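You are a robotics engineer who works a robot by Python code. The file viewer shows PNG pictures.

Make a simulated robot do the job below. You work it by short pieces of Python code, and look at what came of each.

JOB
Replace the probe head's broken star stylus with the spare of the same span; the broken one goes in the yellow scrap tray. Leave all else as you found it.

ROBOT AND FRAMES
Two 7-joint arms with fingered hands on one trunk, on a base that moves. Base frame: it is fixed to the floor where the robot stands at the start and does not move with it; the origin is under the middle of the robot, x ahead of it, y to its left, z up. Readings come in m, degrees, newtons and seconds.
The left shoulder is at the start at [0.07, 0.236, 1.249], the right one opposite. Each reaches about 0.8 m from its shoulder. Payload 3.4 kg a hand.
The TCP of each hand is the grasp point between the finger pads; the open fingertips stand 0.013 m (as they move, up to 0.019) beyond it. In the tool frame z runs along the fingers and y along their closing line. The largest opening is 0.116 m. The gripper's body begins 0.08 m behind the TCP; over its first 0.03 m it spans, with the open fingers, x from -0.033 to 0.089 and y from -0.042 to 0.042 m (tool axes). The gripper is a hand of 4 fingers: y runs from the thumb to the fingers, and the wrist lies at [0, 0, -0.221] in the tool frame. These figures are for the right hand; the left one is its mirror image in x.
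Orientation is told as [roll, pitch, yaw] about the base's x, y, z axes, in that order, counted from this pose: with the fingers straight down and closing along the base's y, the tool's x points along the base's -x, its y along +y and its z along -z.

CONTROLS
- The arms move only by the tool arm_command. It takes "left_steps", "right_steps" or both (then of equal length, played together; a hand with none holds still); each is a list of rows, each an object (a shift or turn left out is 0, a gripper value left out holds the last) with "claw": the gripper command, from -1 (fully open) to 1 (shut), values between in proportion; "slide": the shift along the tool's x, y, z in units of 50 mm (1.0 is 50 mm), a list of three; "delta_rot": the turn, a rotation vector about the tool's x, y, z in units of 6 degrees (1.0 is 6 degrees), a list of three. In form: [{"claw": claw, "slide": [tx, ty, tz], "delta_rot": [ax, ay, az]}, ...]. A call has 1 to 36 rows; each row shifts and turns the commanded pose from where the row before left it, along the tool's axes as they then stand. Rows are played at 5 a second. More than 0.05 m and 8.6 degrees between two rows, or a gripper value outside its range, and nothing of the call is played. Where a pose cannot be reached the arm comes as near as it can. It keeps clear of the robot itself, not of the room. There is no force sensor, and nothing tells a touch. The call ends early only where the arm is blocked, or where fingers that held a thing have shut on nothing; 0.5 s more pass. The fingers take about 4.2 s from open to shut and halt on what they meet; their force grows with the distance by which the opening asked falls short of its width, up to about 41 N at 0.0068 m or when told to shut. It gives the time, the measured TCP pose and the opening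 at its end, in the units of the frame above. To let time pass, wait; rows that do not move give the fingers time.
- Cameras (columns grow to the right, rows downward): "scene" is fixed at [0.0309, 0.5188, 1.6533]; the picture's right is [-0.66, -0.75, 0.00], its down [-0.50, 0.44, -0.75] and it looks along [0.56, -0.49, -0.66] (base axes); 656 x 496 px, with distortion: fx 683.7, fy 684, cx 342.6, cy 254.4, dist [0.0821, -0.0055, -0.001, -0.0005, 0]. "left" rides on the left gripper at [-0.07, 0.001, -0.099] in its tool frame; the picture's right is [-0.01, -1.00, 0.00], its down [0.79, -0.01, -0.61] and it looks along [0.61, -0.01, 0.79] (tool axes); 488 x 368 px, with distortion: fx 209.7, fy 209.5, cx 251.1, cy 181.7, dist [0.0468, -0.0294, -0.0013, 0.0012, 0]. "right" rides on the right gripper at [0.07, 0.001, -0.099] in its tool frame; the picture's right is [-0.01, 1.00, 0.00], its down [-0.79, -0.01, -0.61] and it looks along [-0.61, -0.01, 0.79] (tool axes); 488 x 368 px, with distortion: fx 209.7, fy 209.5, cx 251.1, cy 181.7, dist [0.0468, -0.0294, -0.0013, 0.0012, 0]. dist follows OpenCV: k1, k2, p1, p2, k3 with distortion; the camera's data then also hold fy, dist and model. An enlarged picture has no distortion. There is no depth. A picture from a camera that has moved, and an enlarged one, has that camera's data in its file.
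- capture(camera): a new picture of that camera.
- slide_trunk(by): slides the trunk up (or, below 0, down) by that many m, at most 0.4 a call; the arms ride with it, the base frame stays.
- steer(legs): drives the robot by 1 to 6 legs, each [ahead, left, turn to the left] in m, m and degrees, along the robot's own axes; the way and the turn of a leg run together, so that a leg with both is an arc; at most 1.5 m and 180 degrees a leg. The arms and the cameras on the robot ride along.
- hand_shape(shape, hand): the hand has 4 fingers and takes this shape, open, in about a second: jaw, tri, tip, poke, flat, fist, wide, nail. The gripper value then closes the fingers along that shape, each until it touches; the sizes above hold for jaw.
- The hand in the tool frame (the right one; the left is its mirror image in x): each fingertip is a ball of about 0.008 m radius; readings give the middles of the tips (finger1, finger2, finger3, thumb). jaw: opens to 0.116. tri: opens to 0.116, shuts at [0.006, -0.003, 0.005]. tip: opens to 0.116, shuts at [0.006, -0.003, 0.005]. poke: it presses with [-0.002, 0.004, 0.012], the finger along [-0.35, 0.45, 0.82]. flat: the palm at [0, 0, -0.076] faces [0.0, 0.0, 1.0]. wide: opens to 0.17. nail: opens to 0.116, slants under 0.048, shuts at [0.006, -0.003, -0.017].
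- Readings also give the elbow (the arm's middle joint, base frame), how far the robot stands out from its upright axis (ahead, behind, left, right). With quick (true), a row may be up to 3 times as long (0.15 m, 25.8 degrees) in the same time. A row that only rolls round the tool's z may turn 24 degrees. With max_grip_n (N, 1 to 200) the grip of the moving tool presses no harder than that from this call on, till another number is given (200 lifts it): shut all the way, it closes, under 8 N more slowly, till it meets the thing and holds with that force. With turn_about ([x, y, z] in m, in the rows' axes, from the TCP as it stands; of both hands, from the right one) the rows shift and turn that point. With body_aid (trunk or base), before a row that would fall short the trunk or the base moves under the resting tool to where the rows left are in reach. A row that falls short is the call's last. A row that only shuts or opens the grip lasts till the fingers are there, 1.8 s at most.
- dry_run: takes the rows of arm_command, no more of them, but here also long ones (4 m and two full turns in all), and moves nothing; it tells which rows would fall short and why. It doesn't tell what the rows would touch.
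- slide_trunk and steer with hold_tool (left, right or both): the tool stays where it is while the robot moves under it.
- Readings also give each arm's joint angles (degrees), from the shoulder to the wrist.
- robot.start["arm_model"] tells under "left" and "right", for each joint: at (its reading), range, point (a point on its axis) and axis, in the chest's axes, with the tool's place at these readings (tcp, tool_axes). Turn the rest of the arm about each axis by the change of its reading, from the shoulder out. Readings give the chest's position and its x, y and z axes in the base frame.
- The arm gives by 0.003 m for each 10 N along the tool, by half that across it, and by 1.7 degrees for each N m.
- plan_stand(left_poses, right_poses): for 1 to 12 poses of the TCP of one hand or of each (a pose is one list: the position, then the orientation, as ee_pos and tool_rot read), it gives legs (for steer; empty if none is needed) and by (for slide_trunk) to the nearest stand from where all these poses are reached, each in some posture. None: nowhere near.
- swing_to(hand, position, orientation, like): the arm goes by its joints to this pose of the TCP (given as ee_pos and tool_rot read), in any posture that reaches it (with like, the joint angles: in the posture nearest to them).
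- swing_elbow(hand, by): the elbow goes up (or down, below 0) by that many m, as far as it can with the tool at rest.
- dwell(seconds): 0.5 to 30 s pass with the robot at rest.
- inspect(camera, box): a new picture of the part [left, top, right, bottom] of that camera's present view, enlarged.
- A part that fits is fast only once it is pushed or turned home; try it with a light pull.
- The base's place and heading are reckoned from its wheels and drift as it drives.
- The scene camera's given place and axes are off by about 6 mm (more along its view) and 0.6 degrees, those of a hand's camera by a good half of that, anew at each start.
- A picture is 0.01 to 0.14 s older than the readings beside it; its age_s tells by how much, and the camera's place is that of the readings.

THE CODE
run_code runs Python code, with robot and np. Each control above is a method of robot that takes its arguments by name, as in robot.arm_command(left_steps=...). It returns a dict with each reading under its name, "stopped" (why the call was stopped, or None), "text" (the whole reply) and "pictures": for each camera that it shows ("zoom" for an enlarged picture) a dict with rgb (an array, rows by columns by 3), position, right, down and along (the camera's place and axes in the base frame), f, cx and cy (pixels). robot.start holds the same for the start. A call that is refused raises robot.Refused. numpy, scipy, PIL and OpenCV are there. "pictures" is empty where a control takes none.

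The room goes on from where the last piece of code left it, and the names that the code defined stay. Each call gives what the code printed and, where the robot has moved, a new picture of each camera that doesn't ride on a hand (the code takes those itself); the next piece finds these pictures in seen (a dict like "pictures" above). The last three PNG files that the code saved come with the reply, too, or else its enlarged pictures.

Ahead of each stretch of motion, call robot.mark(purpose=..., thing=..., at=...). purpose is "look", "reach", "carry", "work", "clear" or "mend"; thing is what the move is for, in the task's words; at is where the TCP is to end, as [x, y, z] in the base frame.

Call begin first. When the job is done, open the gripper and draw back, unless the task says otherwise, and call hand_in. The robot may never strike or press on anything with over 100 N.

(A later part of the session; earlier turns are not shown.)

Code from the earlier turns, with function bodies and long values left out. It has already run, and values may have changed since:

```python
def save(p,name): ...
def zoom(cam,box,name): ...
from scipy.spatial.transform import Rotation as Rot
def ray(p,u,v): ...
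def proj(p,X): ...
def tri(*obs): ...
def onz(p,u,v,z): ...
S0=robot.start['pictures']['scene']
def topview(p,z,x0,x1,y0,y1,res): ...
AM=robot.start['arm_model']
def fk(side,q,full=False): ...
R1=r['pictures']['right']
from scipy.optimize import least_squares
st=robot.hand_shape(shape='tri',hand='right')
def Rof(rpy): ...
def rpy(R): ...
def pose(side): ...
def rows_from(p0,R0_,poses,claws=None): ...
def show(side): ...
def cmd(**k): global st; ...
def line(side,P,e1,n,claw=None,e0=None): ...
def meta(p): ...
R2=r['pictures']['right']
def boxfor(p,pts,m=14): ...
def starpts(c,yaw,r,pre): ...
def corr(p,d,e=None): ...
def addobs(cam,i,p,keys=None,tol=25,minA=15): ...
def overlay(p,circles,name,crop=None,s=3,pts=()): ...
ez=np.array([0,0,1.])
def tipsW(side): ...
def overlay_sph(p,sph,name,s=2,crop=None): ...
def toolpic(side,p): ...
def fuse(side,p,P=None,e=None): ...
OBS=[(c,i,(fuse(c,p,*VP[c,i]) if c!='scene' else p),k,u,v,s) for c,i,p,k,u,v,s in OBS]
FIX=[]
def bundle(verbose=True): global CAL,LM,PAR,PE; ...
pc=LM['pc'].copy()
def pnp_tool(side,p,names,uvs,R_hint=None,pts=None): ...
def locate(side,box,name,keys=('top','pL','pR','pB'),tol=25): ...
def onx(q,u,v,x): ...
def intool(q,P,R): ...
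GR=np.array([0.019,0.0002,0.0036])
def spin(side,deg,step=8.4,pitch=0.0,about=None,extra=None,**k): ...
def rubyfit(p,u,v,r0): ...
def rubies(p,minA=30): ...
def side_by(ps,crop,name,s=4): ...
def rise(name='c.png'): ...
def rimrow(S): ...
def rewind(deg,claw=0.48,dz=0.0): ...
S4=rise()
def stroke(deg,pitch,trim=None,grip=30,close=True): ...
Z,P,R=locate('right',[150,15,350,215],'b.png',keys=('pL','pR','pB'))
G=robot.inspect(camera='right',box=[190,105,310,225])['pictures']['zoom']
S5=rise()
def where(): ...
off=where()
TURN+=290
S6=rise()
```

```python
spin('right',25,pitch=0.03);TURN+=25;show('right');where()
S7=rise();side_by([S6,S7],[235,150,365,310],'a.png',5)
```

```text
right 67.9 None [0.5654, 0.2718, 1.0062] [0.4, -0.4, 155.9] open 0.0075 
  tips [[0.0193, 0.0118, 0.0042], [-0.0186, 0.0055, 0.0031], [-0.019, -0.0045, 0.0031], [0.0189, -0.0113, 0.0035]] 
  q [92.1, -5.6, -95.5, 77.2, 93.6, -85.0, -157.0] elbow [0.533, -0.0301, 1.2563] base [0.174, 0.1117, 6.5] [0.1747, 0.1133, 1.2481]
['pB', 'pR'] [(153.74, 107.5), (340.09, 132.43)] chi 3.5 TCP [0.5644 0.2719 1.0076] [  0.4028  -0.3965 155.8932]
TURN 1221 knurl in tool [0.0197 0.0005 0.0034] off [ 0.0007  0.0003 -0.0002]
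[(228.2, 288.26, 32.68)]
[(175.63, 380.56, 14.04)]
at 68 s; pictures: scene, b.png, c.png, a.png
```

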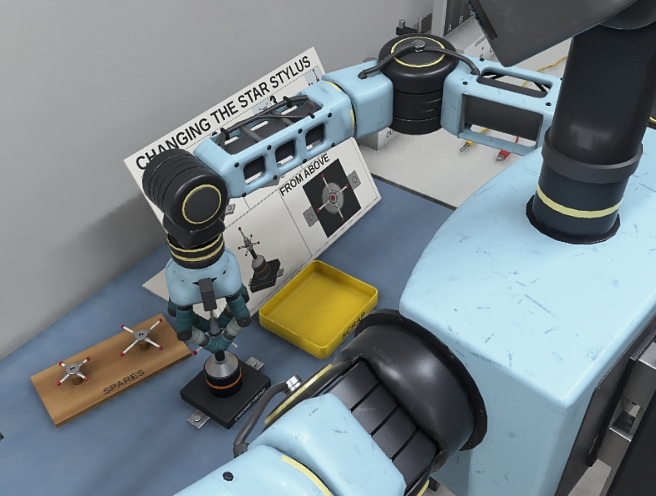

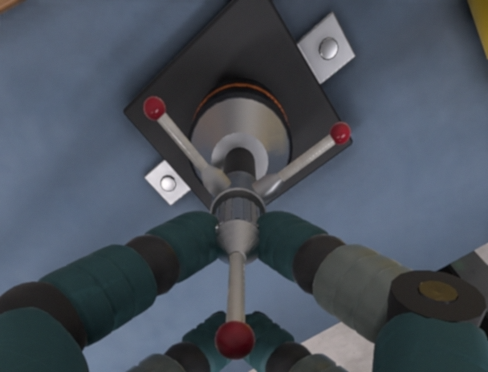

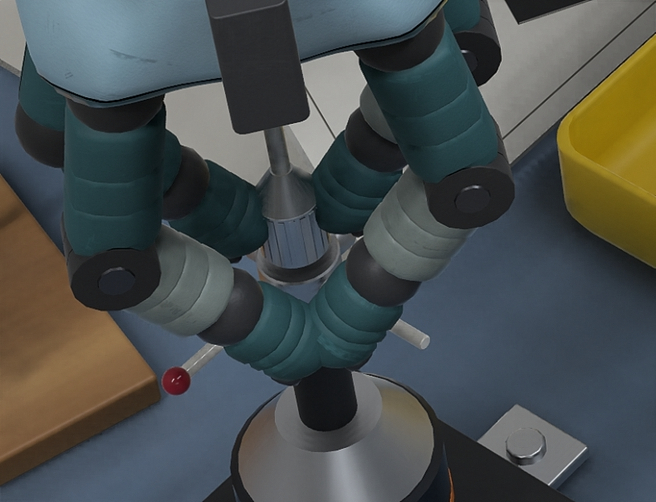

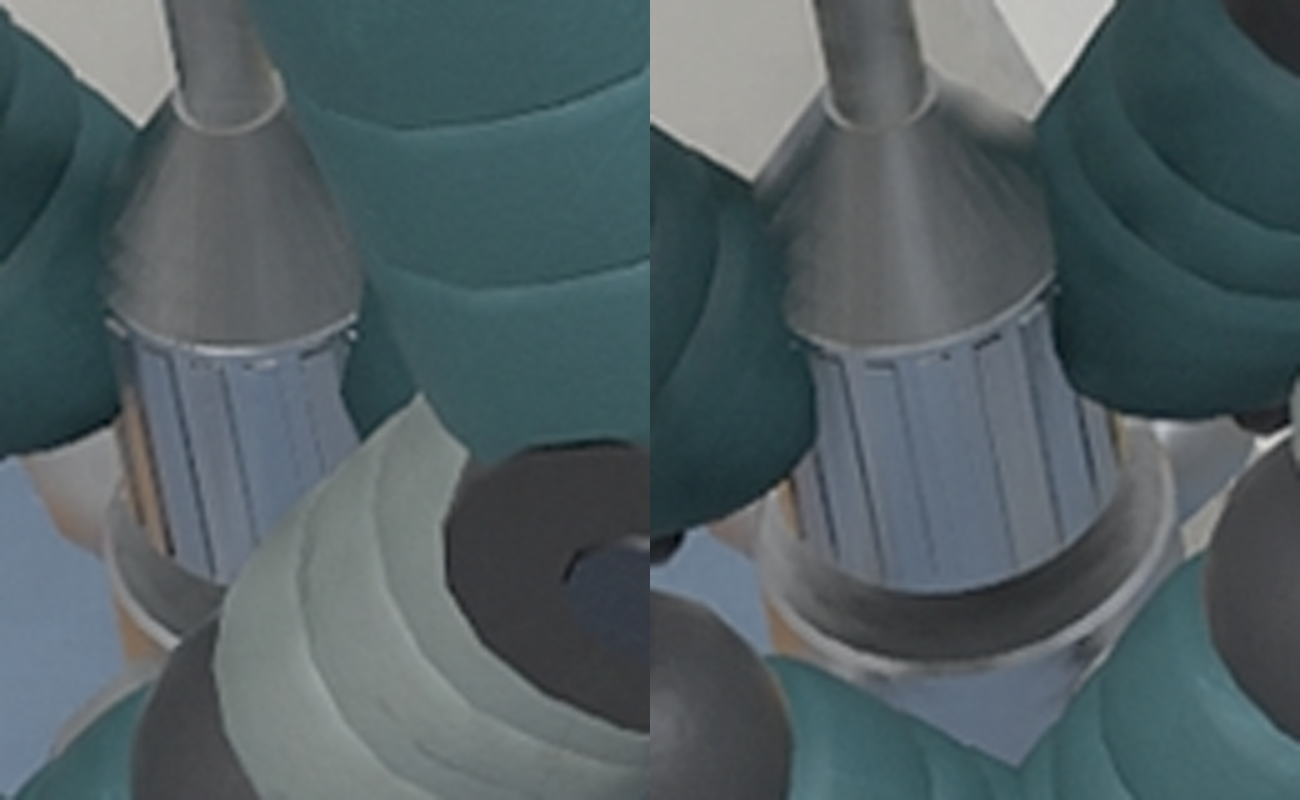

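```python
def regrip(off,grip=30):
    assert np.abs(off).max()<0.005,off
    p,R=pose('right');lv=Rot.from_matrix(R.T@Rof([0,0,st['right_tool_rot'][2]])).as_rotvec(degrees=True)*0.6
    cmd(right_steps=[{'slide':[float(a)/0.05 for a in off],'delta_rot':[float(a)/6 for a in lv],'claw':0.52},{'claw':1.0}],turn_about=[float(a) for a in GR],max_grip_n=grip)
def cycle(back,dz=-0.002):
    global TURN,S7
    rewind(-back,dz=dz);show('right');off=where()
    regrip(off*[0.7,1,0.8]);stroke(307,0.0045,close=False);TURN+=307;show('right');where()
    Sn=rise();side_by([S7,Sn],[235,140,365,310],'a.png',5);S7=Sn
cycle(312,dz=-0.003)
```

```text
right 73.8 None [0.5657, 0.256, 1.0085] [0.3, 0.0, -156.3] open 0.0302 
  tips [[0.0199, 0.0235, 0.0039], [-0.0191, 0.0229, 0.0046], [-0.0191, -0.0229, 0.0047], [0.019, -0.0239, 0.0054]] 
  q [100.4, -3.5, -103.9, 81.9, 102.5, -77.4, 155.3] elbow [0.5311, -0.0443, 1.2921] base [0.1741, 0.1117, 6.5] [0.1741, 0.1148, 1.2482]
['pB', 'pL'] [(259.27, 79.45), (120.14, 189.99)] chi 1.1 TCP [0.5648 0.2559 1.0089] [   0.2987   -0.0006 -156.3019]
TURN 1221 knurl in tool [0.019  0.0001 0.0048] off [-0.     -0.0001  0.0012]
[(224.62, 285.27, 31.98)]
right 83.3 None [0.5679, 0.2736, 1.0098] [0.2, 0.1, 150.9] open 0.0066 
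  tips [[0.0191, 0.0101, 0.0049], [-0.0197, 0.0042, 0.0037], [-0.0187, -0.005, 0.0036], [0.0193, -0.0112, 0.0033]] 
  q [92.2, -6.0, -94.9, 76.5, 93.3, -85.6, -152.2] elbow [0.5285, -0.0292, 1.2549] base [0.174, 0.1117, 6.5] [0.1747, 0.114, 1.2469]
['pB', 'pR'] [(150.28, 117.59), (333.02, 123.63)] chi 6.5 TCP [0.5662 0.2734 1.0107] [  0.2092   0.1001 150.8658]
TURN 1528 knurl in tool [0.0188 0.0009 0.006 ] off [-0.0002  0.0007  0.0024]
[(225.68, 288.81, 33.19)]
[(175.59, 380.62, 14.02)]
at 83 s; pictures: scene, b.png, c.png, a.png
```

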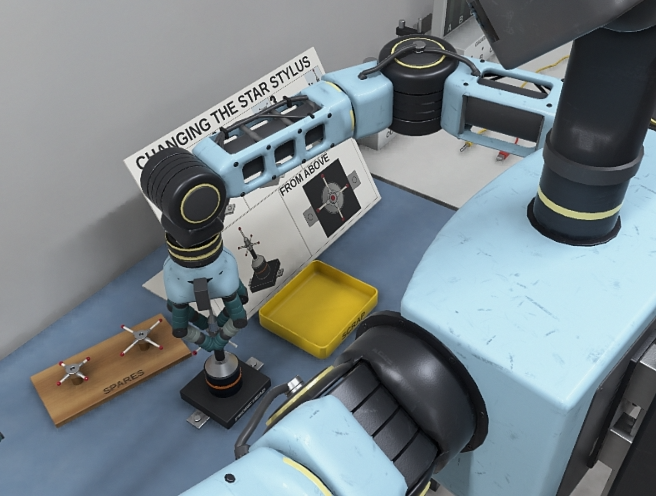

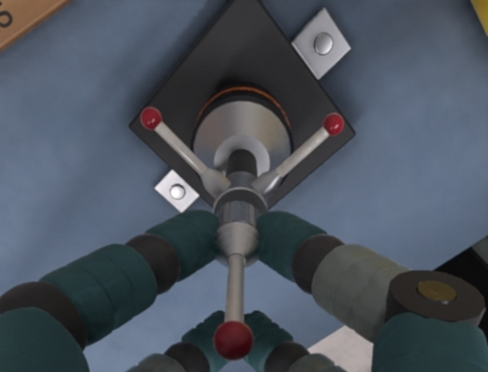

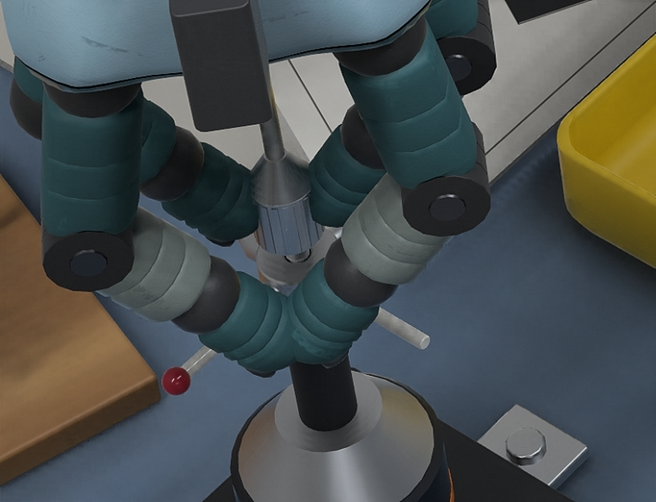

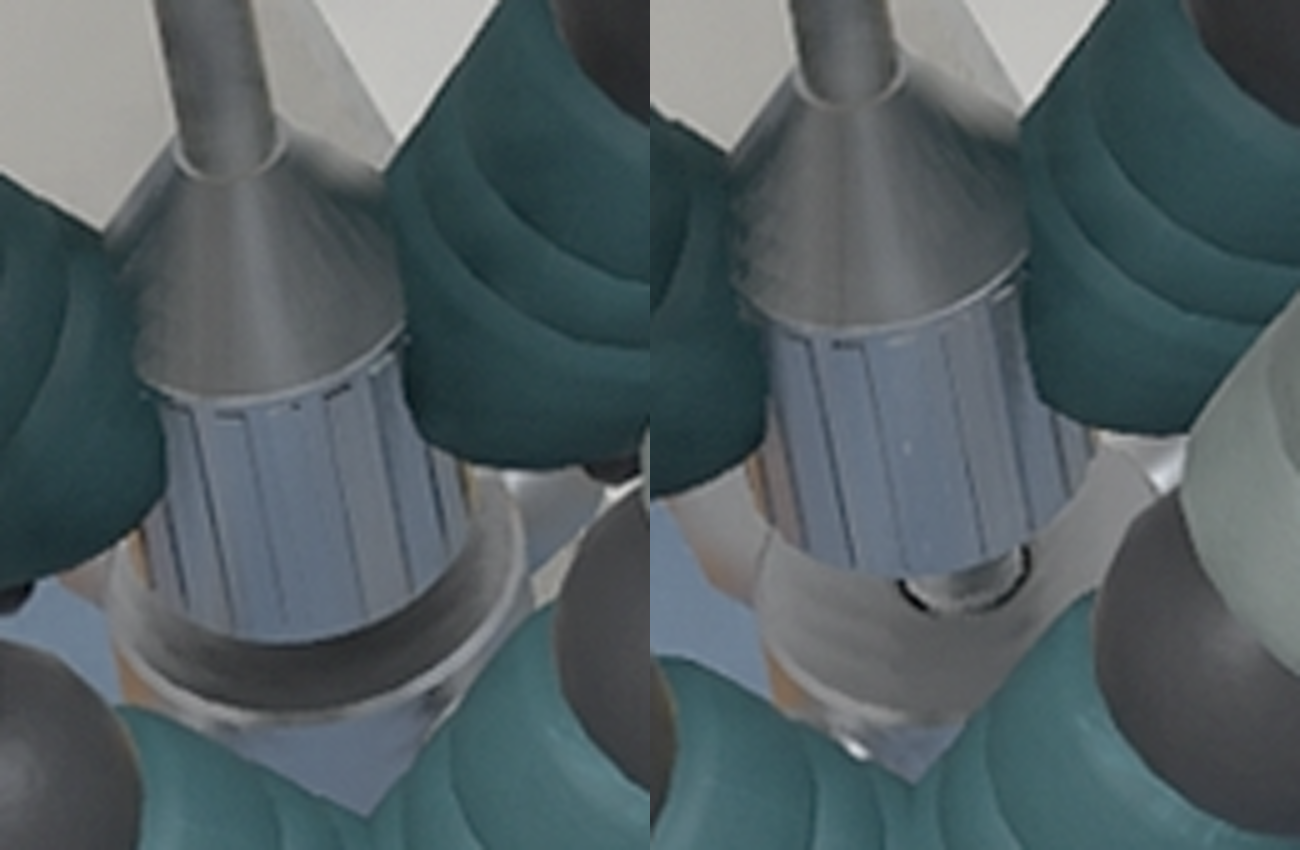

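```python
robot.mark(purpose='carry',thing='centre stylus',at=[0.56,-0.16,1.08])
cmd(right_steps=[{'slide':[0,0,-d/0.05]} for d in (0.003,0.005,0.008,0.008)]);show('right')
Z,P,R=locate('right',[150,15,350,215],'b.png',keys=('pL','pR','pB'));LIFT=(P.copy(),R.copy(),st['right_joint angles'])
Gfree=zoom('right',[190,85,310,225],'a.png');print(rubies(Gfree))
G=robot.inspect(camera='right',box=[190,105,310,225])['pictures']['zoom'];print(rubies(G))
S8=rise()
```

```text
right 84.6 None [0.5675, 0.2748, 1.0347] [0.2, 0.2, 150.5] open 0.0066 
  tips [[0.0191, 0.0101, 0.0049], [-0.0197, 0.0042, 0.0037], [-0.0187, -0.005, 0.0036], [0.0184, -0.0112, 0.004]] 
  q [94.1, -6.1, -92.5, 76.3, 94.6, -88.3, -152.2] elbow [0.5307, -0.0326, 1.2662] base [0.1741, 0.1117, 6.5] [0.1749, 0.1144, 1.2469]
['pB', 'pR'] [(167.04, 99.08), (324.96, 104.83)] chi 2.2 TCP [0.5662 0.2751 1.0346] [  0.2004   0.194  150.5055]
[(230.01, 306.39, 28.21)]
[(227.6, 295.76, 32.94)]
[(175.65, 380.58, 14.02)]
at 85 s; pictures: scene, b.png, a.png, c.png
```

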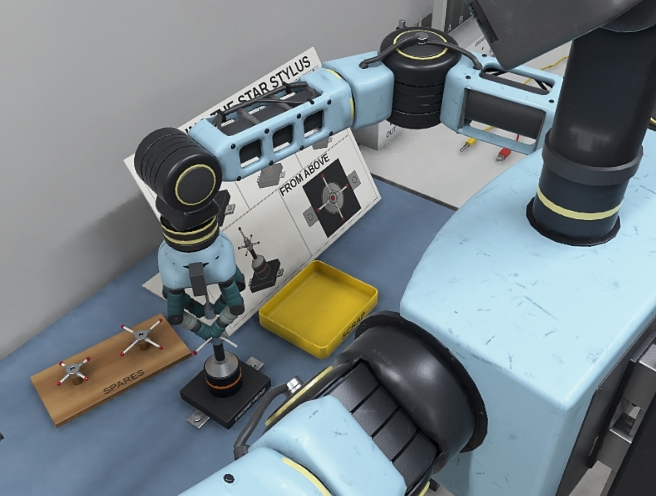

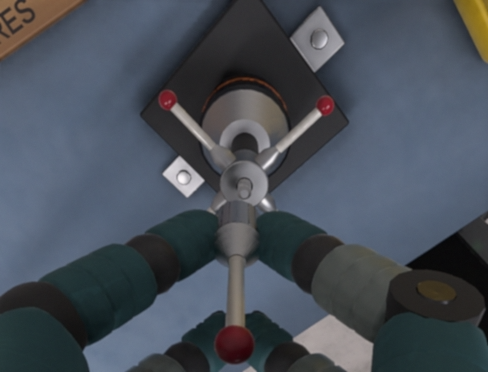

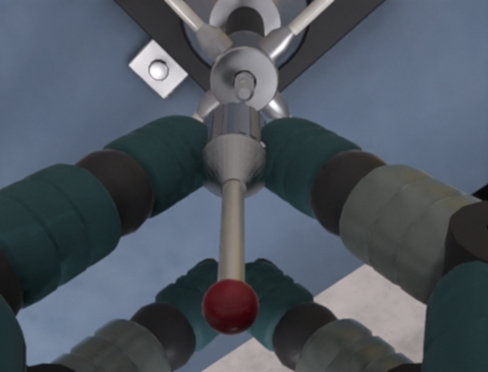

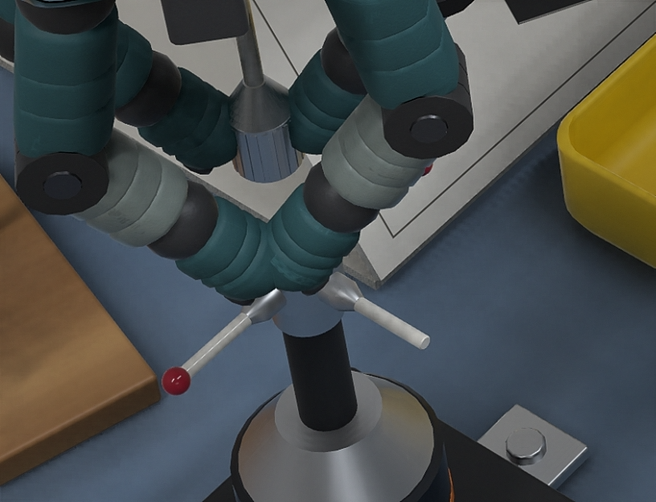

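```python
GL=np.array([-0.019,0,0.004])
def ease(n):
    s=np.arange(1,n+1)/n;return 0.5*s+0.5*(3*s**2-2*s**3)
def bez(ctrl,s):
    c=[np.array(a,float) for a in ctrl]
    while len(c)>1: c=[a+(b-a)*s for a,b in zip(c[:-1],c[1:])]
    return c[0]
def curve(side,ctrl,e1,n,claw=None,delay=0):
    p0,R0_=pose(side);e0=np.array(st[side+'_tool_rot'],float);e1=np.array(e1,float)
    ss=np.r_[np.zeros(delay),ease(n-delay)]
    return rows_from(p0,R0_,[(bez([p0]+list(ctrl),s),Rof(e0+(e1-e0)*s)) for s in ss],[claw]*n)
eL=[0,0,13.5-45];PL=pc+ez*0.075-Rof(eL)@GL
rr=curve('right',[[0.567,0.26,1.09],[0.56,-0.16,1.08]],[0,0,135],14)+[{}]*4
ll=curve('left',[[0.55,0.32,1.15],PL],eL,18,claw=0.55,delay=2)
print(robot.dry_run(left_steps=ll,right_steps=rr)['text'])
print(max(np.linalg.norm(r_.get('slide',0)) for r_ in rr+ll))
```

```text
right hand would fall short: row 14 (row 14: joint 7 at its end (1 is at the shoulder); short by 0.008 m and 0.0 degrees; another posture of the arm reaches the last pose; with body_aid the robot looks for a place from which the rows are in reach)
left fingertips at the last pose, as now bent (base frame): [[0.616, 0.318, 1.06], [0.584, 0.338, 1.06], [0.515, 0.225, 1.059], [0.548, 0.205, 1.059]]
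right fingertips at the last pose, as now bent (base frame): [[0.566, -0.183, 1.073], [0.544, -0.151, 1.074], [0.551, -0.144, 1.073], [0.582, -0.167, 1.073]]
1.0229301533808035
at 85 s; pictures: scene
```

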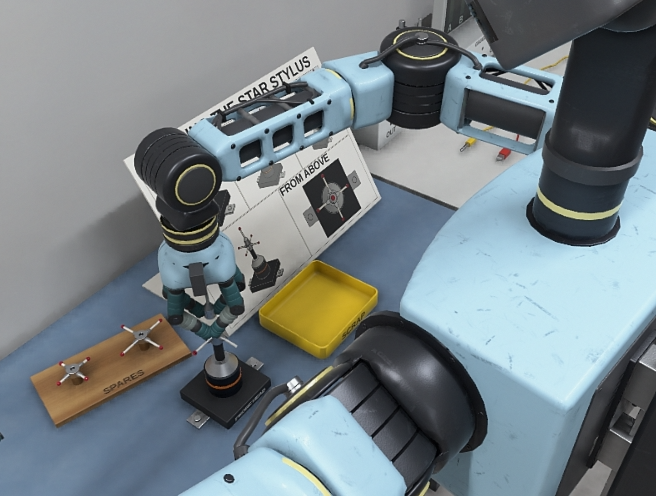

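```python
rr=curve('right',[[0.567,0.26,1.09],[0.56,-0.16,1.08]],[0,0,100],17)+[{}]*3
ll=curve('left',[[0.55,0.32,1.15],PL],eL,20,claw=0.55,delay=2)
d=robot.dry_run(left_steps=ll,right_steps=rr)['text'];print(d)
assert 'short' not in d
robot.mark(purpose='reach',thing='broken star stylus',at=list(pc-Rof(eL)@GL))
st=robot.hand_shape(shape='tip',hand='left')
cmd(left_steps=ll,right_steps=rr);show('left');show('right')
r=robot.capture(camera='left');L2=r['pictures']['left'];save(L2,'a.png')
LZ1=zoom('left',boxfor(L2,[LM[k] for k in ('pL','pR','pB','pF','boltL','boltR')],10),'b.png');print(rubies(LZ1))
G=robot.inspect(camera='right',box=[190,105,310,225])['pictures']['zoom'];print(rubies(G))
S9=rise()
```

```text
every row is in reach
left fingertips at the last pose, as now bent (base frame): [[0.616, 0.318, 1.06], [0.584, 0.337, 1.06], [0.515, 0.225, 1.059], [0.548, 0.205, 1.059]]
right fingertips at the last pose, as now bent (base frame): [[0.553, -0.182, 1.073], [0.553, -0.143, 1.074], [0.562, -0.141, 1.073], [0.575, -0.178, 1.073]]
left 90.7 None [0.5668, 0.2715, 1.0643] [0.2, 0.0, -31.4] open 0.0258 
  tips [[-0.0186, 0.021, 0.0053], [0.019, 0.0206, 0.0054], [0.0196, -0.0212, 0.0058], [-0.0192, -0.0205, 0.0039]] 
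  q [-50.3, 146.4, 54.1, 115.5, -64.1, 67.8, -61.3] elbow [0.395, 0.5079, 1.3902] base [0.1741, 0.1117, 6.5] [0.1774, 0.1106, 1.2491]
right 90.7 None [0.5618, -0.1615, 1.0774] [0.1, -0.1, 100.2] open 0.0077 
  tips [[0.0191, 0.0101, 0.0049], [-0.0193, 0.0044, 0.003], [-0.0187, -0.0051, 0.0031], [0.0184, -0.0112, 0.004]] 
  q [101.1, 84.6, -91.1, 129.5, 97.2, -97.0, -138.6] elbow [0.351, -0.3787, 1.2592] base [0.1741, 0.1117, 6.5] [0.1774, 0.1106, 1.2491]
[(124.29, 122.26, 13.17), (359.53, 125.11, 13.25), (146.59, 339.93, 3.98)]
[(225.3, 295.88, 33.01)]
[(421.27, 161.86, 10.94), (171.22, 201.37, 5.72)]
at 91 s; pictures: scene, a.png, b.png, c.png
```

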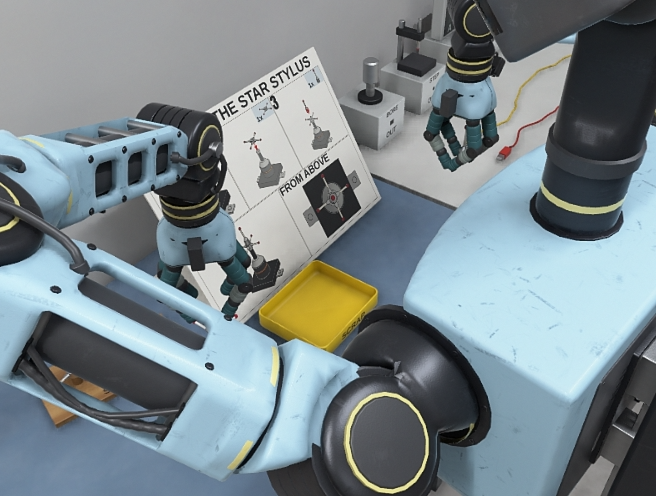

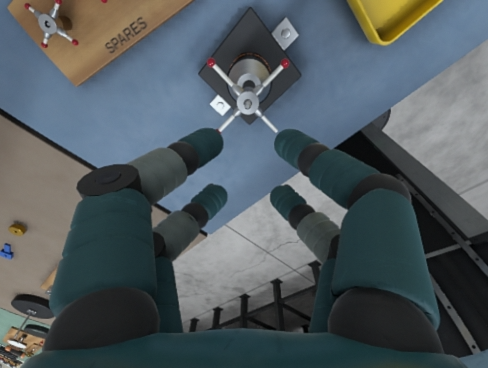

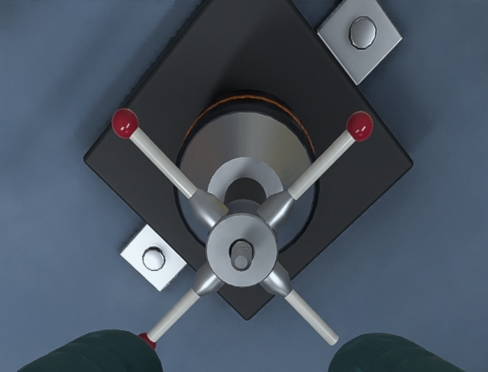

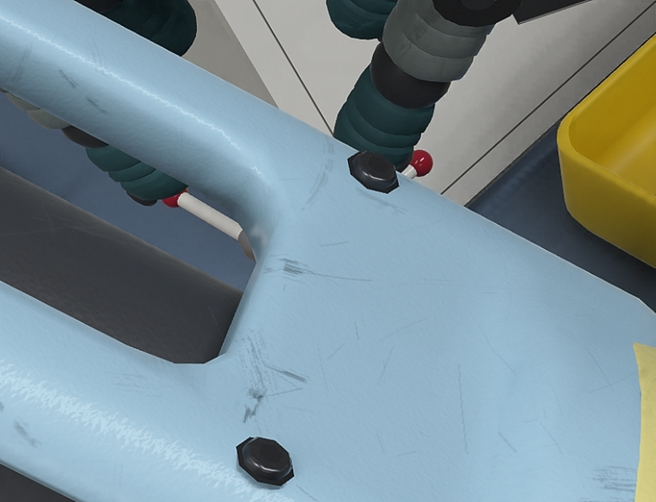

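```python
def chest():
    return np.array(st['chest position']),np.array(st['chest axes']).T
c0,Rc=chest();P_,T_,pts,_=fk('left',st['left_joint angles'],True)
sh,el,wr=[c0+Rc@pts[i] for i in (1,3,5)];print(sh,el,wr)
ax=(wr-sh)/np.linalg.norm(wr-sh);qs=corr(S0,CAL['scene'])
for a in (0,20,30,40,50,60):
    e2=sh+Rot.from_rotvec(-ax*np.radians(a)).apply(el-sh);print(a,e2,proj(qs,e2).round(),proj(qs,(e2+sh)/2).round(),proj(qs,sh).round(),proj(qs,(e2+wr-ez*0.075)/2).round())
FL=zoom('left',[170,115,325,235],'a.png')
overlay_sph(corr(toolpic('left',FL),CAL['left']),[(np.array([sx*0.019,sy*0.0208,0.005]),0.008) for sx in (1,-1) for sy in (1,-1)],'a.png')
LZ2=zoom('left',[5,0,125,70],'b.png');print(rubies(LZ2))
LZ3=zoom('left',[207,72,288,133],'c.png')
```

```text
[0.2191 0.3506 1.2497] [0.3995 0.5028 1.3908] [0.5648 0.2686 1.2874]
0 [0.3995 0.5028 1.3908] [-64. 253.] [164. 356.] [352. 444.] [103. 219.]
20 [0.4142 0.5317 1.3188] [-75. 348.] [148. 397.] [352. 444.] [ 94. 256.]
30 [0.4196 0.5364 1.2798] [-61. 386.] [149. 414.] [352. 444.] [ 95. 272.]
40 [0.4234 0.5345 1.2403] [-37. 415.] [154. 428.] [352. 444.] [101. 287.]
50 [0.4256 0.5258 1.2017] [ -6. 437.] [164. 440.] [352. 444.] [110. 299.]
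60 [0.426  0.5108 1.165 ] [ 29. 452.] [177. 448.] [352. 444.] [122. 309.]
[(242.48, 81.12, 11.57), (412.73, 87.53, 9.9), (116.35, 87.2, 11.05), (311.57, 235.07, 10.1), (201.24, 236.47, 14.59)]
at 91 s; pictures: a.png, b.png, c.png
```

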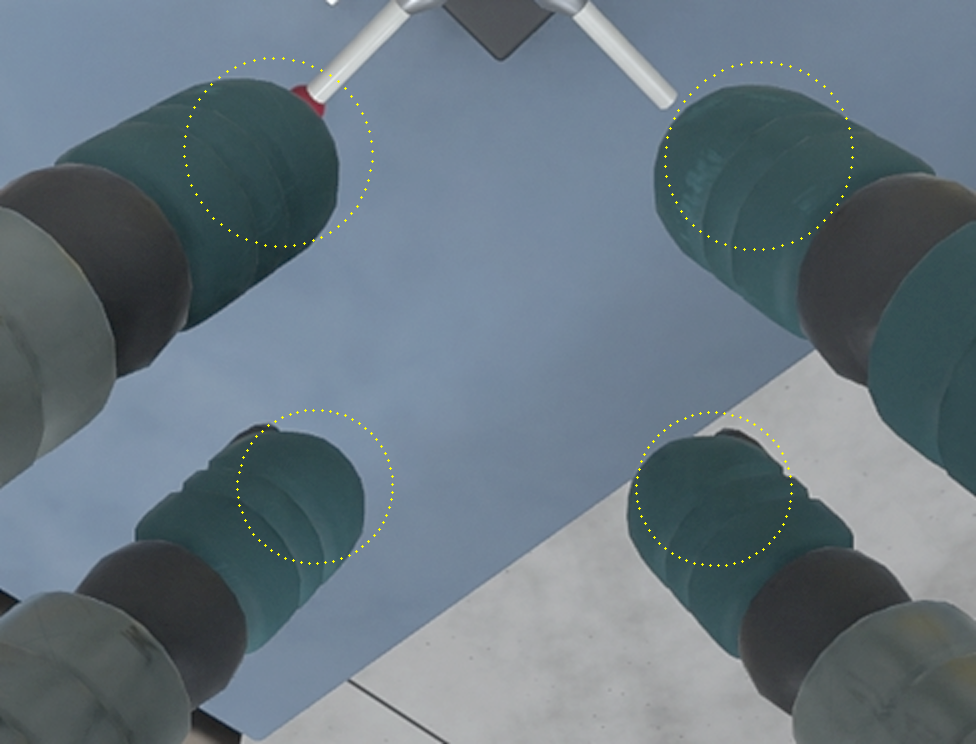

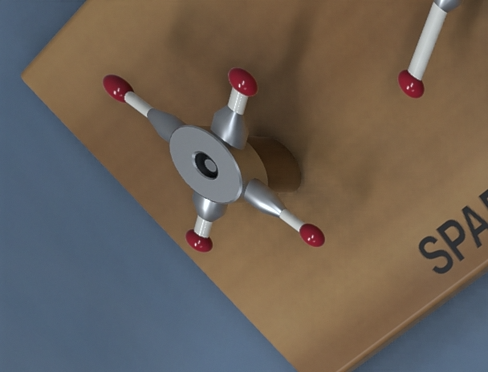

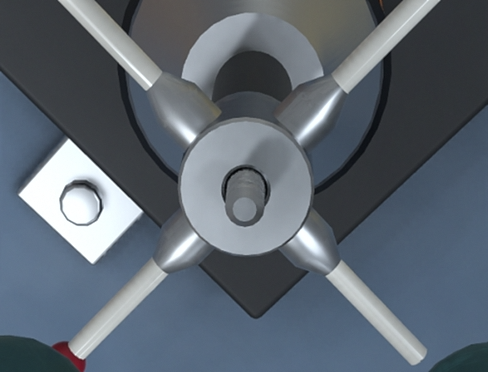

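```python
for t,(u,v) in [((-0.019,0.0208,0.005),(246,171)),((-0.019,-0.0208,0.005),(747,179)),((0.019,0.0208,0.005),(288,507)),((0.019,-0.0208,0.005),(703,511))]:
    FIX.append(('left',meta(toolpic('left',FL)),np.array(t),(u-0.5)/2,(v-0.5)/2,2.0))
for k,u,v,s in [('pB',124.6,122.8,0.7),('pR',359.5,125.3,0.7),('boltL',154,258.5,1.5),('boltR',362.5,33,1.5)]: OBS.append(('left',1,meta(fuse('left',LZ1)),k,u,v,s))
for k,u,v,s in [('bR',242.5,81.3,1),('aL',411.5,83.5,1.2),('bB',117.5,88,1.2),('bF',312,235,1)]: OBS.append(('left',1,meta(fuse('left',LZ2)),k,u,v,s))
bundle();print(PE)
st=robot.swing_elbow(hand='left',by=-0.15);show('left')
S9=rise()
```

```text
chi2 37.9 dof 93 max 1.31
scene [ 0.0007  0.0029 -0.0033 -0.6524 -0.5934  0.0247] [0.0022 0.0017 0.0036 0.1069 0.1437 0.1326]
right [ 0.0025 -0.0013 -0.0018 -0.0493  0.0206 -0.3662] [0.0003 0.0003 0.0007 0.0827 0.1179 0.1457]
left [ 0.0026 -0.0016  0.0039  0.2767 -0.3139 -0.1876] [0.0004 0.0004 0.0006 0.168  0.1582 0.1526]
star [ 0.5823  0.2634  0.984  13.5938  0.038 ] [0.0003 0.0003 0.0008 0.1856 0.0002] top [0.5823 0.2634 1.0453]
A [ 0.7231  0.3119  0.8943 16.4918] [0.0008 0.0007 0.0014 0.1914] B [ 0.7293  0.4115  0.8943 16.4643  0.025 ] bolts [0.5956 0.2082 0.8672] [0.5693 0.3186 0.8672] 13.395538500515954
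{('left', 1): array([-0.0004,  0.0002,  0.0003,  0.0101, -0.0024, -0.0053]), ('right', 1): array([-0.0002,  0.    , -0.0001, -0.0031,  0.0227,  0.0286]), ('right', 2): array([ 0.0002, -0.0002, -0.    , -0.012 ,  0.0189,  0.0101]), ('right', 3): array([ 0.0004, -0.0001, -0.0001, -0.0228, -0.0144, -0.0215])}
left 91.7 None [0.5668, 0.272, 1.0642] [0.2, 0.0, -31.3] open 0.0258 
  tips [[-0.0186, 0.021, 0.0053], [0.019, 0.0206, 0.0054], [0.0196, -0.0212, 0.0058], [-0.0192, -0.0205, 0.0039]] 
  q [-65.5, 140.0, 70.6, 115.5, -74.7, 79.5, -56.7] elbow [0.4114, 0.5318, 1.336] base [0.1741, 0.1117, 6.5] [0.1777, 0.1109, 1.2495]
[(420.16, 162.04, 11.9), (171.14, 200.75, 6.07)]
at 92 s; pictures: scene, c.png
```

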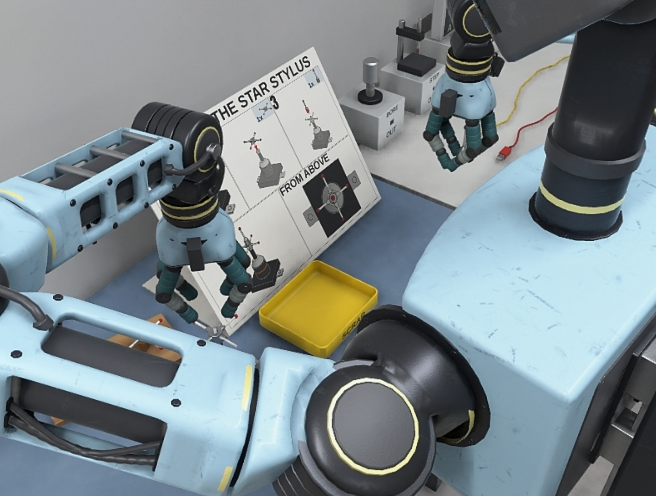

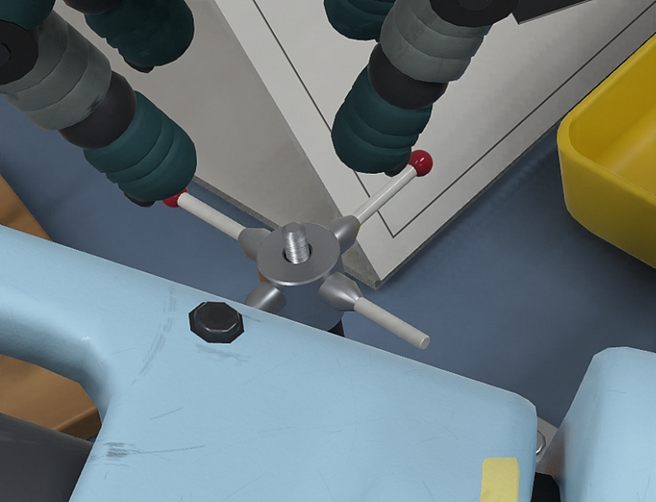

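```python
pc=LM['pc'].copy();ac=LM['ac'].copy();qs=corr(S0,CAL['scene'])
ZT=LM['boltL'][2]-0.007
q1=corr(R1,CAL['right']);q2=corr(R2,CAL['right'])
for n,a,b in [('FL',(322,351),(221,136)),('FR',(379,291),(228,203)),('BR',(316,259),(292,201)),('BL',(258,311),(294,133))]:
    print(n,tri((qs,*a),(q2,*b)))
def longrow(side,P,e):
    p0,R0_=pose(side);return rows_from(p0,R0_,[(np.array(P,float),Rof(e))])
for n,P,e in [('star',pc-Rof(eL)@GL,eL),('tray',[0.60,0.08,0.885],eL),('spare',ac-Rof(eL)@GL,eL)]:
    print(n,robot.dry_run(left_steps=longrow('left',P,e))['text'].split('\n')[0])
```

```text
FL (array([0.5299, 0.136 , 0.8909]), [0.0046, 0.0046])
FR (array([ 0.5594, -0.0079,  0.9005]), [0.0008, 0.0008])
BR (array([0.7049, 0.0002, 0.8734]), [0.0014, 0.0014])
BL (array([0.6552, 0.1614, 0.8906]), [0.007, 0.007])
star every row is in reach
tray left hand would fall short: row 1 (row 1: joint 1, 2 at its end (1 is at the shoulder); short by 0.227 m and 0.0 degrees; another posture of the arm reaches the last pose; with body_aid the robot looks for a place from which the rows are in reach)
spare left hand would fall short: row 1 (row 1: joint 1, 2 at its end (1 is at the shoulder); short by 0.14 m and 0.0 degrees; another posture of the arm reaches the last pose; with body_aid the robot looks for a place from which the rows are in reach)
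at 92 s; pictures: scene
```

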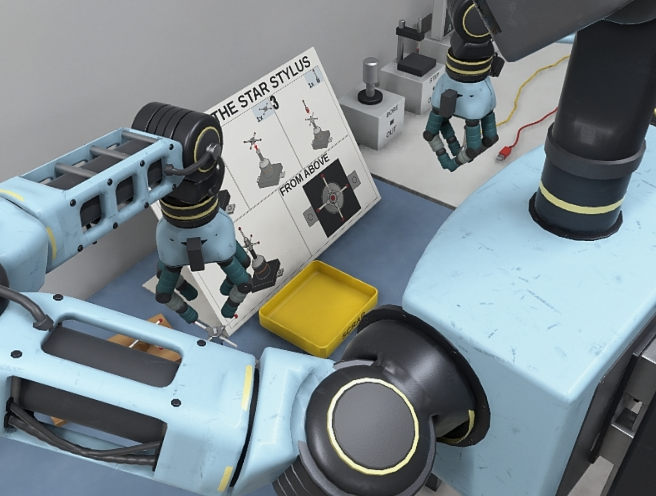

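```python
def fkw(side,q):
    c0,Rc=chest();P_,T_,pts,_=fk(side,q,True);return c0+Rc@P_,Rc@T_,[c0+Rc@a for a in pts]
def ik(side,P,R,q0,elz=None,w=1.0):
    lo,hi=np.array(AM[side]['range']).T
    def res(q):
        p,T,pts=fkw(side,q);r=np.r_[(p-P)*100,Rot.from_matrix(T@R.T).as_rotvec()*30,(q-q0)*1e-4]
        return r if elz is None else np.r_[r,(pts[3][2]-elz)*w]
    f=least_squares(res,np.clip(q0,lo+1,hi-1),bounds=(lo,hi));return f.x,np.linalg.norm(f.fun[:6])
q0=np.array(st['left_joint angles']);PH=pc+ez*0.06-Rof(eL)@GL
for elz in (1.3,1.25,1.2,1.15):
    q1_,err=ik('left',PH,Rof(eL),np.array([100,40,-100,115,-85,90,-56.]),elz);print(elz,q1_.round(1),round(err,4))
qF,_=ik('left',PH,Rof(eL),np.array([100,40,-100,115,-85,90,-56.]),1.21)
for n,P in [('star',pc-Rof(eL)@GL),('tray',np.array([0.60,0.08,0.885])),('spare',ac-Rof(eL)@GL)]:
    q_,err=ik('left',P,Rof(eL),qF);print(n,q_.round(1),round(err,4),fkw('left',q_)[2][3])
def trace(qa,qb,n=8):
    for s in np.linspace(0,1,n+1):
        p,T,pts=fkw('left',qa+(qb-qa)*s);print(round(s,2),p.round(3),rpy(T).round(),pts[3].round(2))
trace(q0,qF,10)
```

```text
1.3 [ 104.5   42.4 -102.   115.9  -81.2   83.4  -55.8] 0.0
1.25 [ 89.4  43.1 -85.7 115.9 -88.7  93.5 -54.9] 0.0
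1.2 [ 74.6  40.7 -69.9 115.9 -96.3 103.8 -55.4] 0.0
1.15 [  61.2   35.2  -55.2  115.9 -105.   114.5  -57.5] 0.0
star [  71.9   42.2  -77.8  115.4 -102.2   95.4  -56.4] 0.0 [0.4129 0.5359 1.1871]
tray [  66.7    1.   -88.8   76.6 -112.9   85.4  -51.4] 0.0 [0.4723 0.3545 1.1421]
spare [  70.    27.4  -82.    70.2 -106.1   82.6  -85.1] 0.0 [0.4489 0.4774 1.1666]
0.0 [0.566 0.27  1.066] [  0.  -0. -31.] [0.41 0.53 1.34]
0.1 [0.585 0.379 1.088] [  8.  -1. -18.] [0.36 0.56 1.36]
0.2 [0.576 0.468 1.105] [11. -3. -5.] [0.3  0.59 1.36]
0.3 [0.551 0.527 1.104] [ 8. -4.  5.] [0.26 0.61 1.34]
0.4 [0.529 0.55  1.086] [ 3. -3. 12.] [0.23 0.62 1.3 ]
0.5 [0.522 0.539 1.058] [-4. -1. 14.] [0.22 0.63 1.26]
0.6 [0.529 0.498 1.034] [-10.   0.  11.] [0.23 0.62 1.21]
0.7 [0.545 0.439 1.024] [-14.   1.   4.] [0.27 0.61 1.18]
0.8 [0.559 0.374 1.026] [-15.   0.  -7.] [0.32 0.59 1.17]
0.9 [0.565 0.315 1.036] [-10.  -1. -19.] [0.37 0.57 1.18]
1.0 [0.566 0.273 1.048] [ -0.   0. -32.] [0.42 0.53 1.21]
at 92 s; pictures: none, as the robot has not moved
```

```python
PH=pc+ez*0.075-Rof(eL)@GL
qF,_=ik('left',PH,Rof(eL),qF,1.22)
robot.mark(purpose='mend',thing='broken star stylus',at=list(PH))
try:
    st=robot.swing_to(hand='left',position=[float(a) for a in PH],orientation=eL,like=[float(a) for a in qF]);show('left')
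except robot.Refused as e: print('refused',e)
```

```text
left 95.5 None [0.5666, 0.2726, 1.0624] [-0.1, 0.0, -31.6] open 0.0259 
  tips [[-0.0186, 0.021, 0.0053], [0.019, 0.0206, 0.0054], [0.0196, -0.0212, 0.0058], [-0.0192, -0.0205, 0.0039]] 
  q [79.3, 40.8, -72.0, 115.4, -92.8, 103.2, -55.0] elbow [0.4196, 0.5351, 1.2155] base [0.1741, 0.1117, 6.5] [0.1775, 0.1105, 1.2491]
at 96 s; pictures: scene
```

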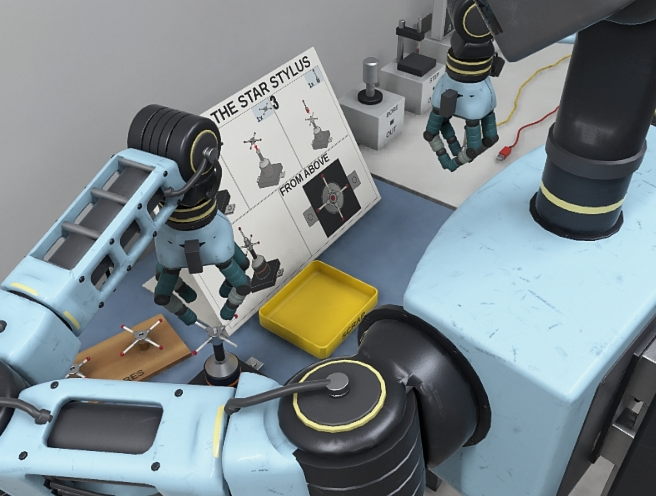

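```python
S10=rise('x.png')
overlay(corr(S10,CAL['scene']),[(pc+ez*0.0055,0.009),(pc+ez*0.0055,0.003),(pc+ez*0.0145,0.0015),(pc+ez*0.0135,0.0024)],'a.png',crop=[240,200,360,300],s=7)
robot.mark(purpose='reach',thing='broken star stylus',at=list(pc-Rof(eL)@GL))
cmd(left_steps=curve('left',[pc+ez*0.018-Rof(eL)@GL],eL,5));show('left')
Z,P,R=locate('left',[160,20,340,200],'b.png',keys=('pL','pR','pB'));print('hub in tool',R.T@(pc-P))
S11=rise()
```

```text
[(419.19, 162.19, 12.59), (175.66, 380.54, 14.0)]
left 97.1 None [0.5654, 0.2738, 1.0064] [-0.2, 0.0, -31.7] open 0.0259 
  tips [[-0.0186, 0.021, 0.0053], [0.019, 0.0206, 0.0054], [0.0196, -0.0212, 0.0058], [-0.0192, -0.0205, 0.0039]] 
  q [73.7, 42.1, -76.2, 116.1, -99.7, 97.4, -56.1] elbow [0.4118, 0.5375, 1.1946] base [0.1741, 0.1117, 6.5] [0.1775, 0.1106, 1.2491]
['pB', 'pR', 'pL'] [(131.39, 109.98), (353.67, 111.08), (157.15, 300.03)] chi 5.5 TCP [0.5646 0.2745 1.0061] [ -0.2057  -0.0159 -31.6919]
hub in tool [-0.0209 -0.0001  0.0221]
[]
at 97 s; pictures: scene, a.png, b.png, c.png
```

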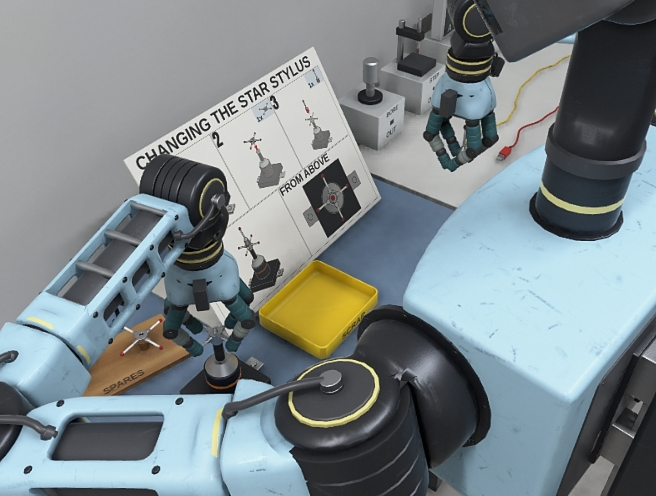

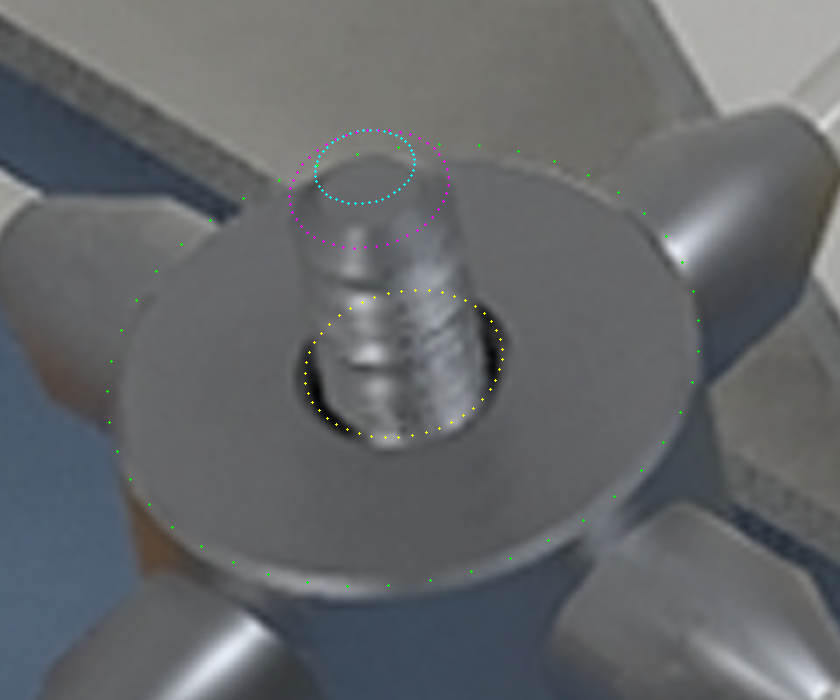

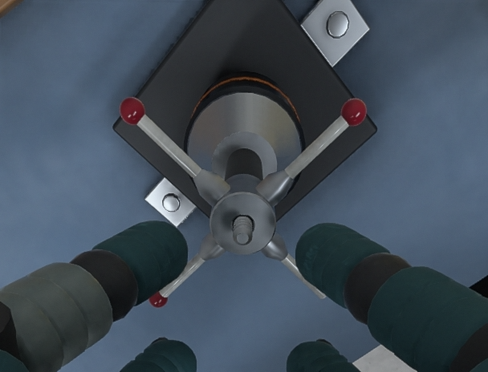

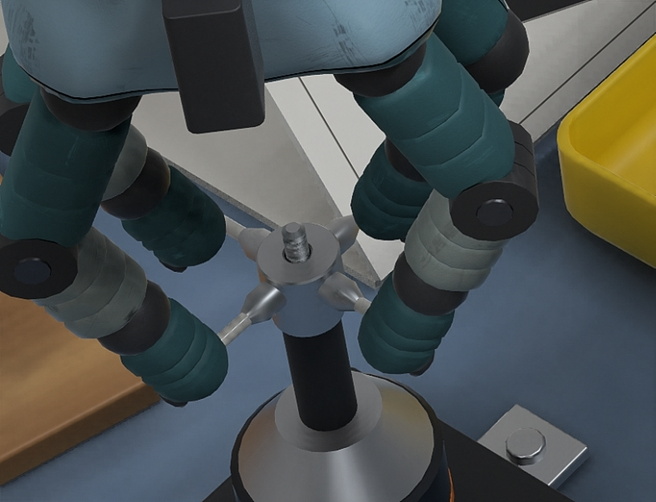

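```python
def nudge(side,d,n=1,**k):
    s=np.diff(np.r_[0,ease(n)]);return cmd(**{side+'_steps':[{'slide':[float(x*a/0.05) for x in d]} for a in s]},**k)
nudge('left',[-0.0016,-0.0001,0.0175],4);show('left')
Z,P,R=locate('left',[160,20,340,200],'b.png',keys=('pL','pR','pB'));print('hub in tool',R.T@(pc-P))
S11=rise()
```

```text
left 98.2 None [0.5675, 0.2736, 0.9898] [-0.1, -0.1, -31.6] open 0.0259 
  tips [[-0.0186, 0.021, 0.0053], [0.019, 0.0206, 0.0054], [0.0196, -0.0212, 0.0058], [-0.0192, -0.0205, 0.0039]] 
  q [72.1, 41.8, -77.6, 114.9, -102.0, 95.6, -56.7] elbow [0.411, 0.5369, 1.1859] base [0.1741, 0.1117, 6.5] [0.1775, 0.1106, 1.2491]
['pB', 'pR', 'pL'] [(120.89, 136.51), (372.7, 141.46), (149.9, 336.56)] chi 27.0 TCP [0.567  0.2739 0.9893] [ -0.0669  -0.0876 -31.4342]
hub in tool [-0.0186 -0.001   0.0053]
[(175.43, 191.75, 13.33)]
at 98 s; pictures: scene, b.png, c.png
```

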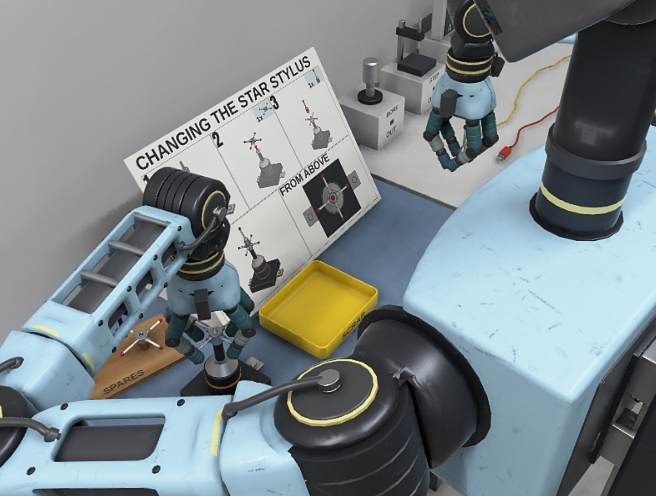

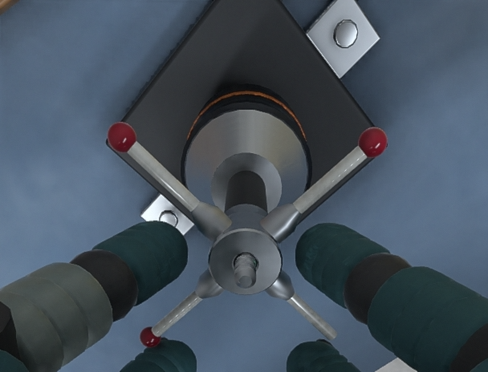

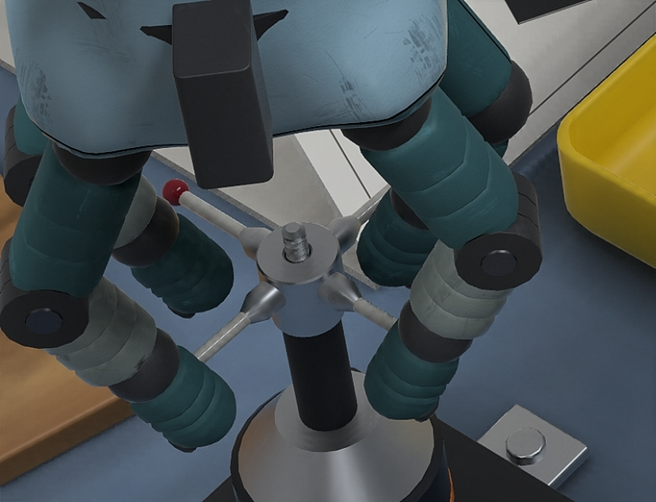

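```python
cmd(left_steps=[{'slide':[0.0003/0.05,-0.0008/0.05,0.0005/0.05]},{'claw':1.0}],max_grip_n=12);show('left')
LG1=zoom('left',[160,20,340,200],'b.png');print(rubies(LG1))
S11=rise()
G=robot.inspect(camera='right',box=[190,105,310,225])['pictures']['zoom'];print(rubies(G),st['right_fingertips'])
```

```text
left 99.9 None [0.5675, 0.2726, 0.9874] [-0.1, -0.1, -31.6] open 0.0098 
  tips [[-0.0189, 0.0148, 0.0041], [0.0191, 0.0059, 0.002], [0.0198, -0.0051, 0.0041], [-0.019, -0.0141, 0.0043]] 
  q [72.0, 41.8, -77.7, 115.2, -102.1, 95.5, -56.5] elbow [0.4117, 0.5387, 1.188] base [0.1741, 0.1117, 6.5] [0.1775, 0.1106, 1.2491]
[(115.01, 134.4, 14.42), (370.89, 142.06, 14.38), (144.36, 337.58, 10.34)]
[(184.51, 185.13, 4.38)]
[(215.05, 293.9, 33.01)] [[0.0191, 0.0101, 0.0049], [-0.0193, 0.0044, 0.003], [-0.0187, -0.0051, 0.0031], [0.0184, -0.0112, 0.004]]
at 100 s; pictures: scene, b.png, c.png
```

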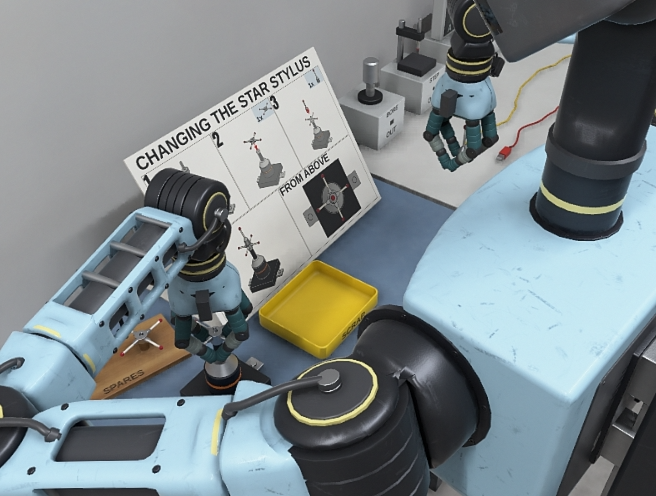

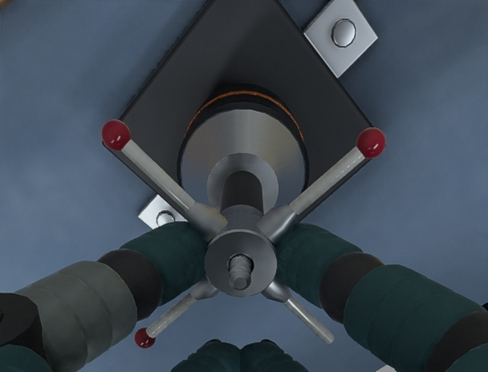

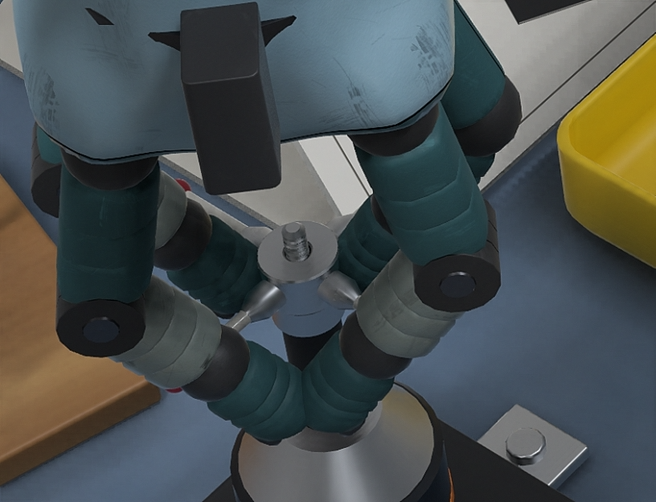

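```python
robot.mark(purpose='carry',thing='broken star stylus',at=[0.60,0.08,0.885])
cmd(left_steps=[{'slide':[0,0,-d/0.05]} for d in (0.003,0.005,0.006,0.006,0.007,0.005)]);show('left')
LG2=zoom('left',[160,20,340,200],'b.png');print(rubies(LG2))
S12=rise()
G=zoom('right',[190,105,310,225],'a.png');print(rubies(G),st['right_fingertips'])
TZ=robot.inspect(camera='scene',box=[250,250,390,365])['pictures']['zoom']
```

```text
left 101.7 None [0.5662, 0.274, 1.0201] [-0.2, -0.1, -31.6] open 0.0093 
  tips [[-0.0194, 0.0137, 0.0051], [0.0191, 0.0059, 0.002], [0.0198, -0.0051, 0.0041], [-0.019, -0.0141, 0.0043]] 
  q [74.9, 41.6, -75.1, 115.7, -98.2, 98.9, -55.9] elbow [0.4145, 0.5358, 1.1994] base [0.1741, 0.1117, 6.5] [0.1775, 0.1106, 1.2491]
[(116.56, 132.98, 14.27), (372.25, 144.07, 14.36), (143.57, 336.94, 10.27)]
[(163.18, 87.75, 3.76), (148.24, 288.83, 6.54)]
[(215.04, 293.83, 33.03)] [[0.0191, 0.0101, 0.0049], [-0.0193, 0.0044, 0.003], [-0.0187, -0.0051, 0.0031], [0.0184, -0.0112, 0.004]]
at 102 s; pictures: scene, b.png, c.png, a.png
```

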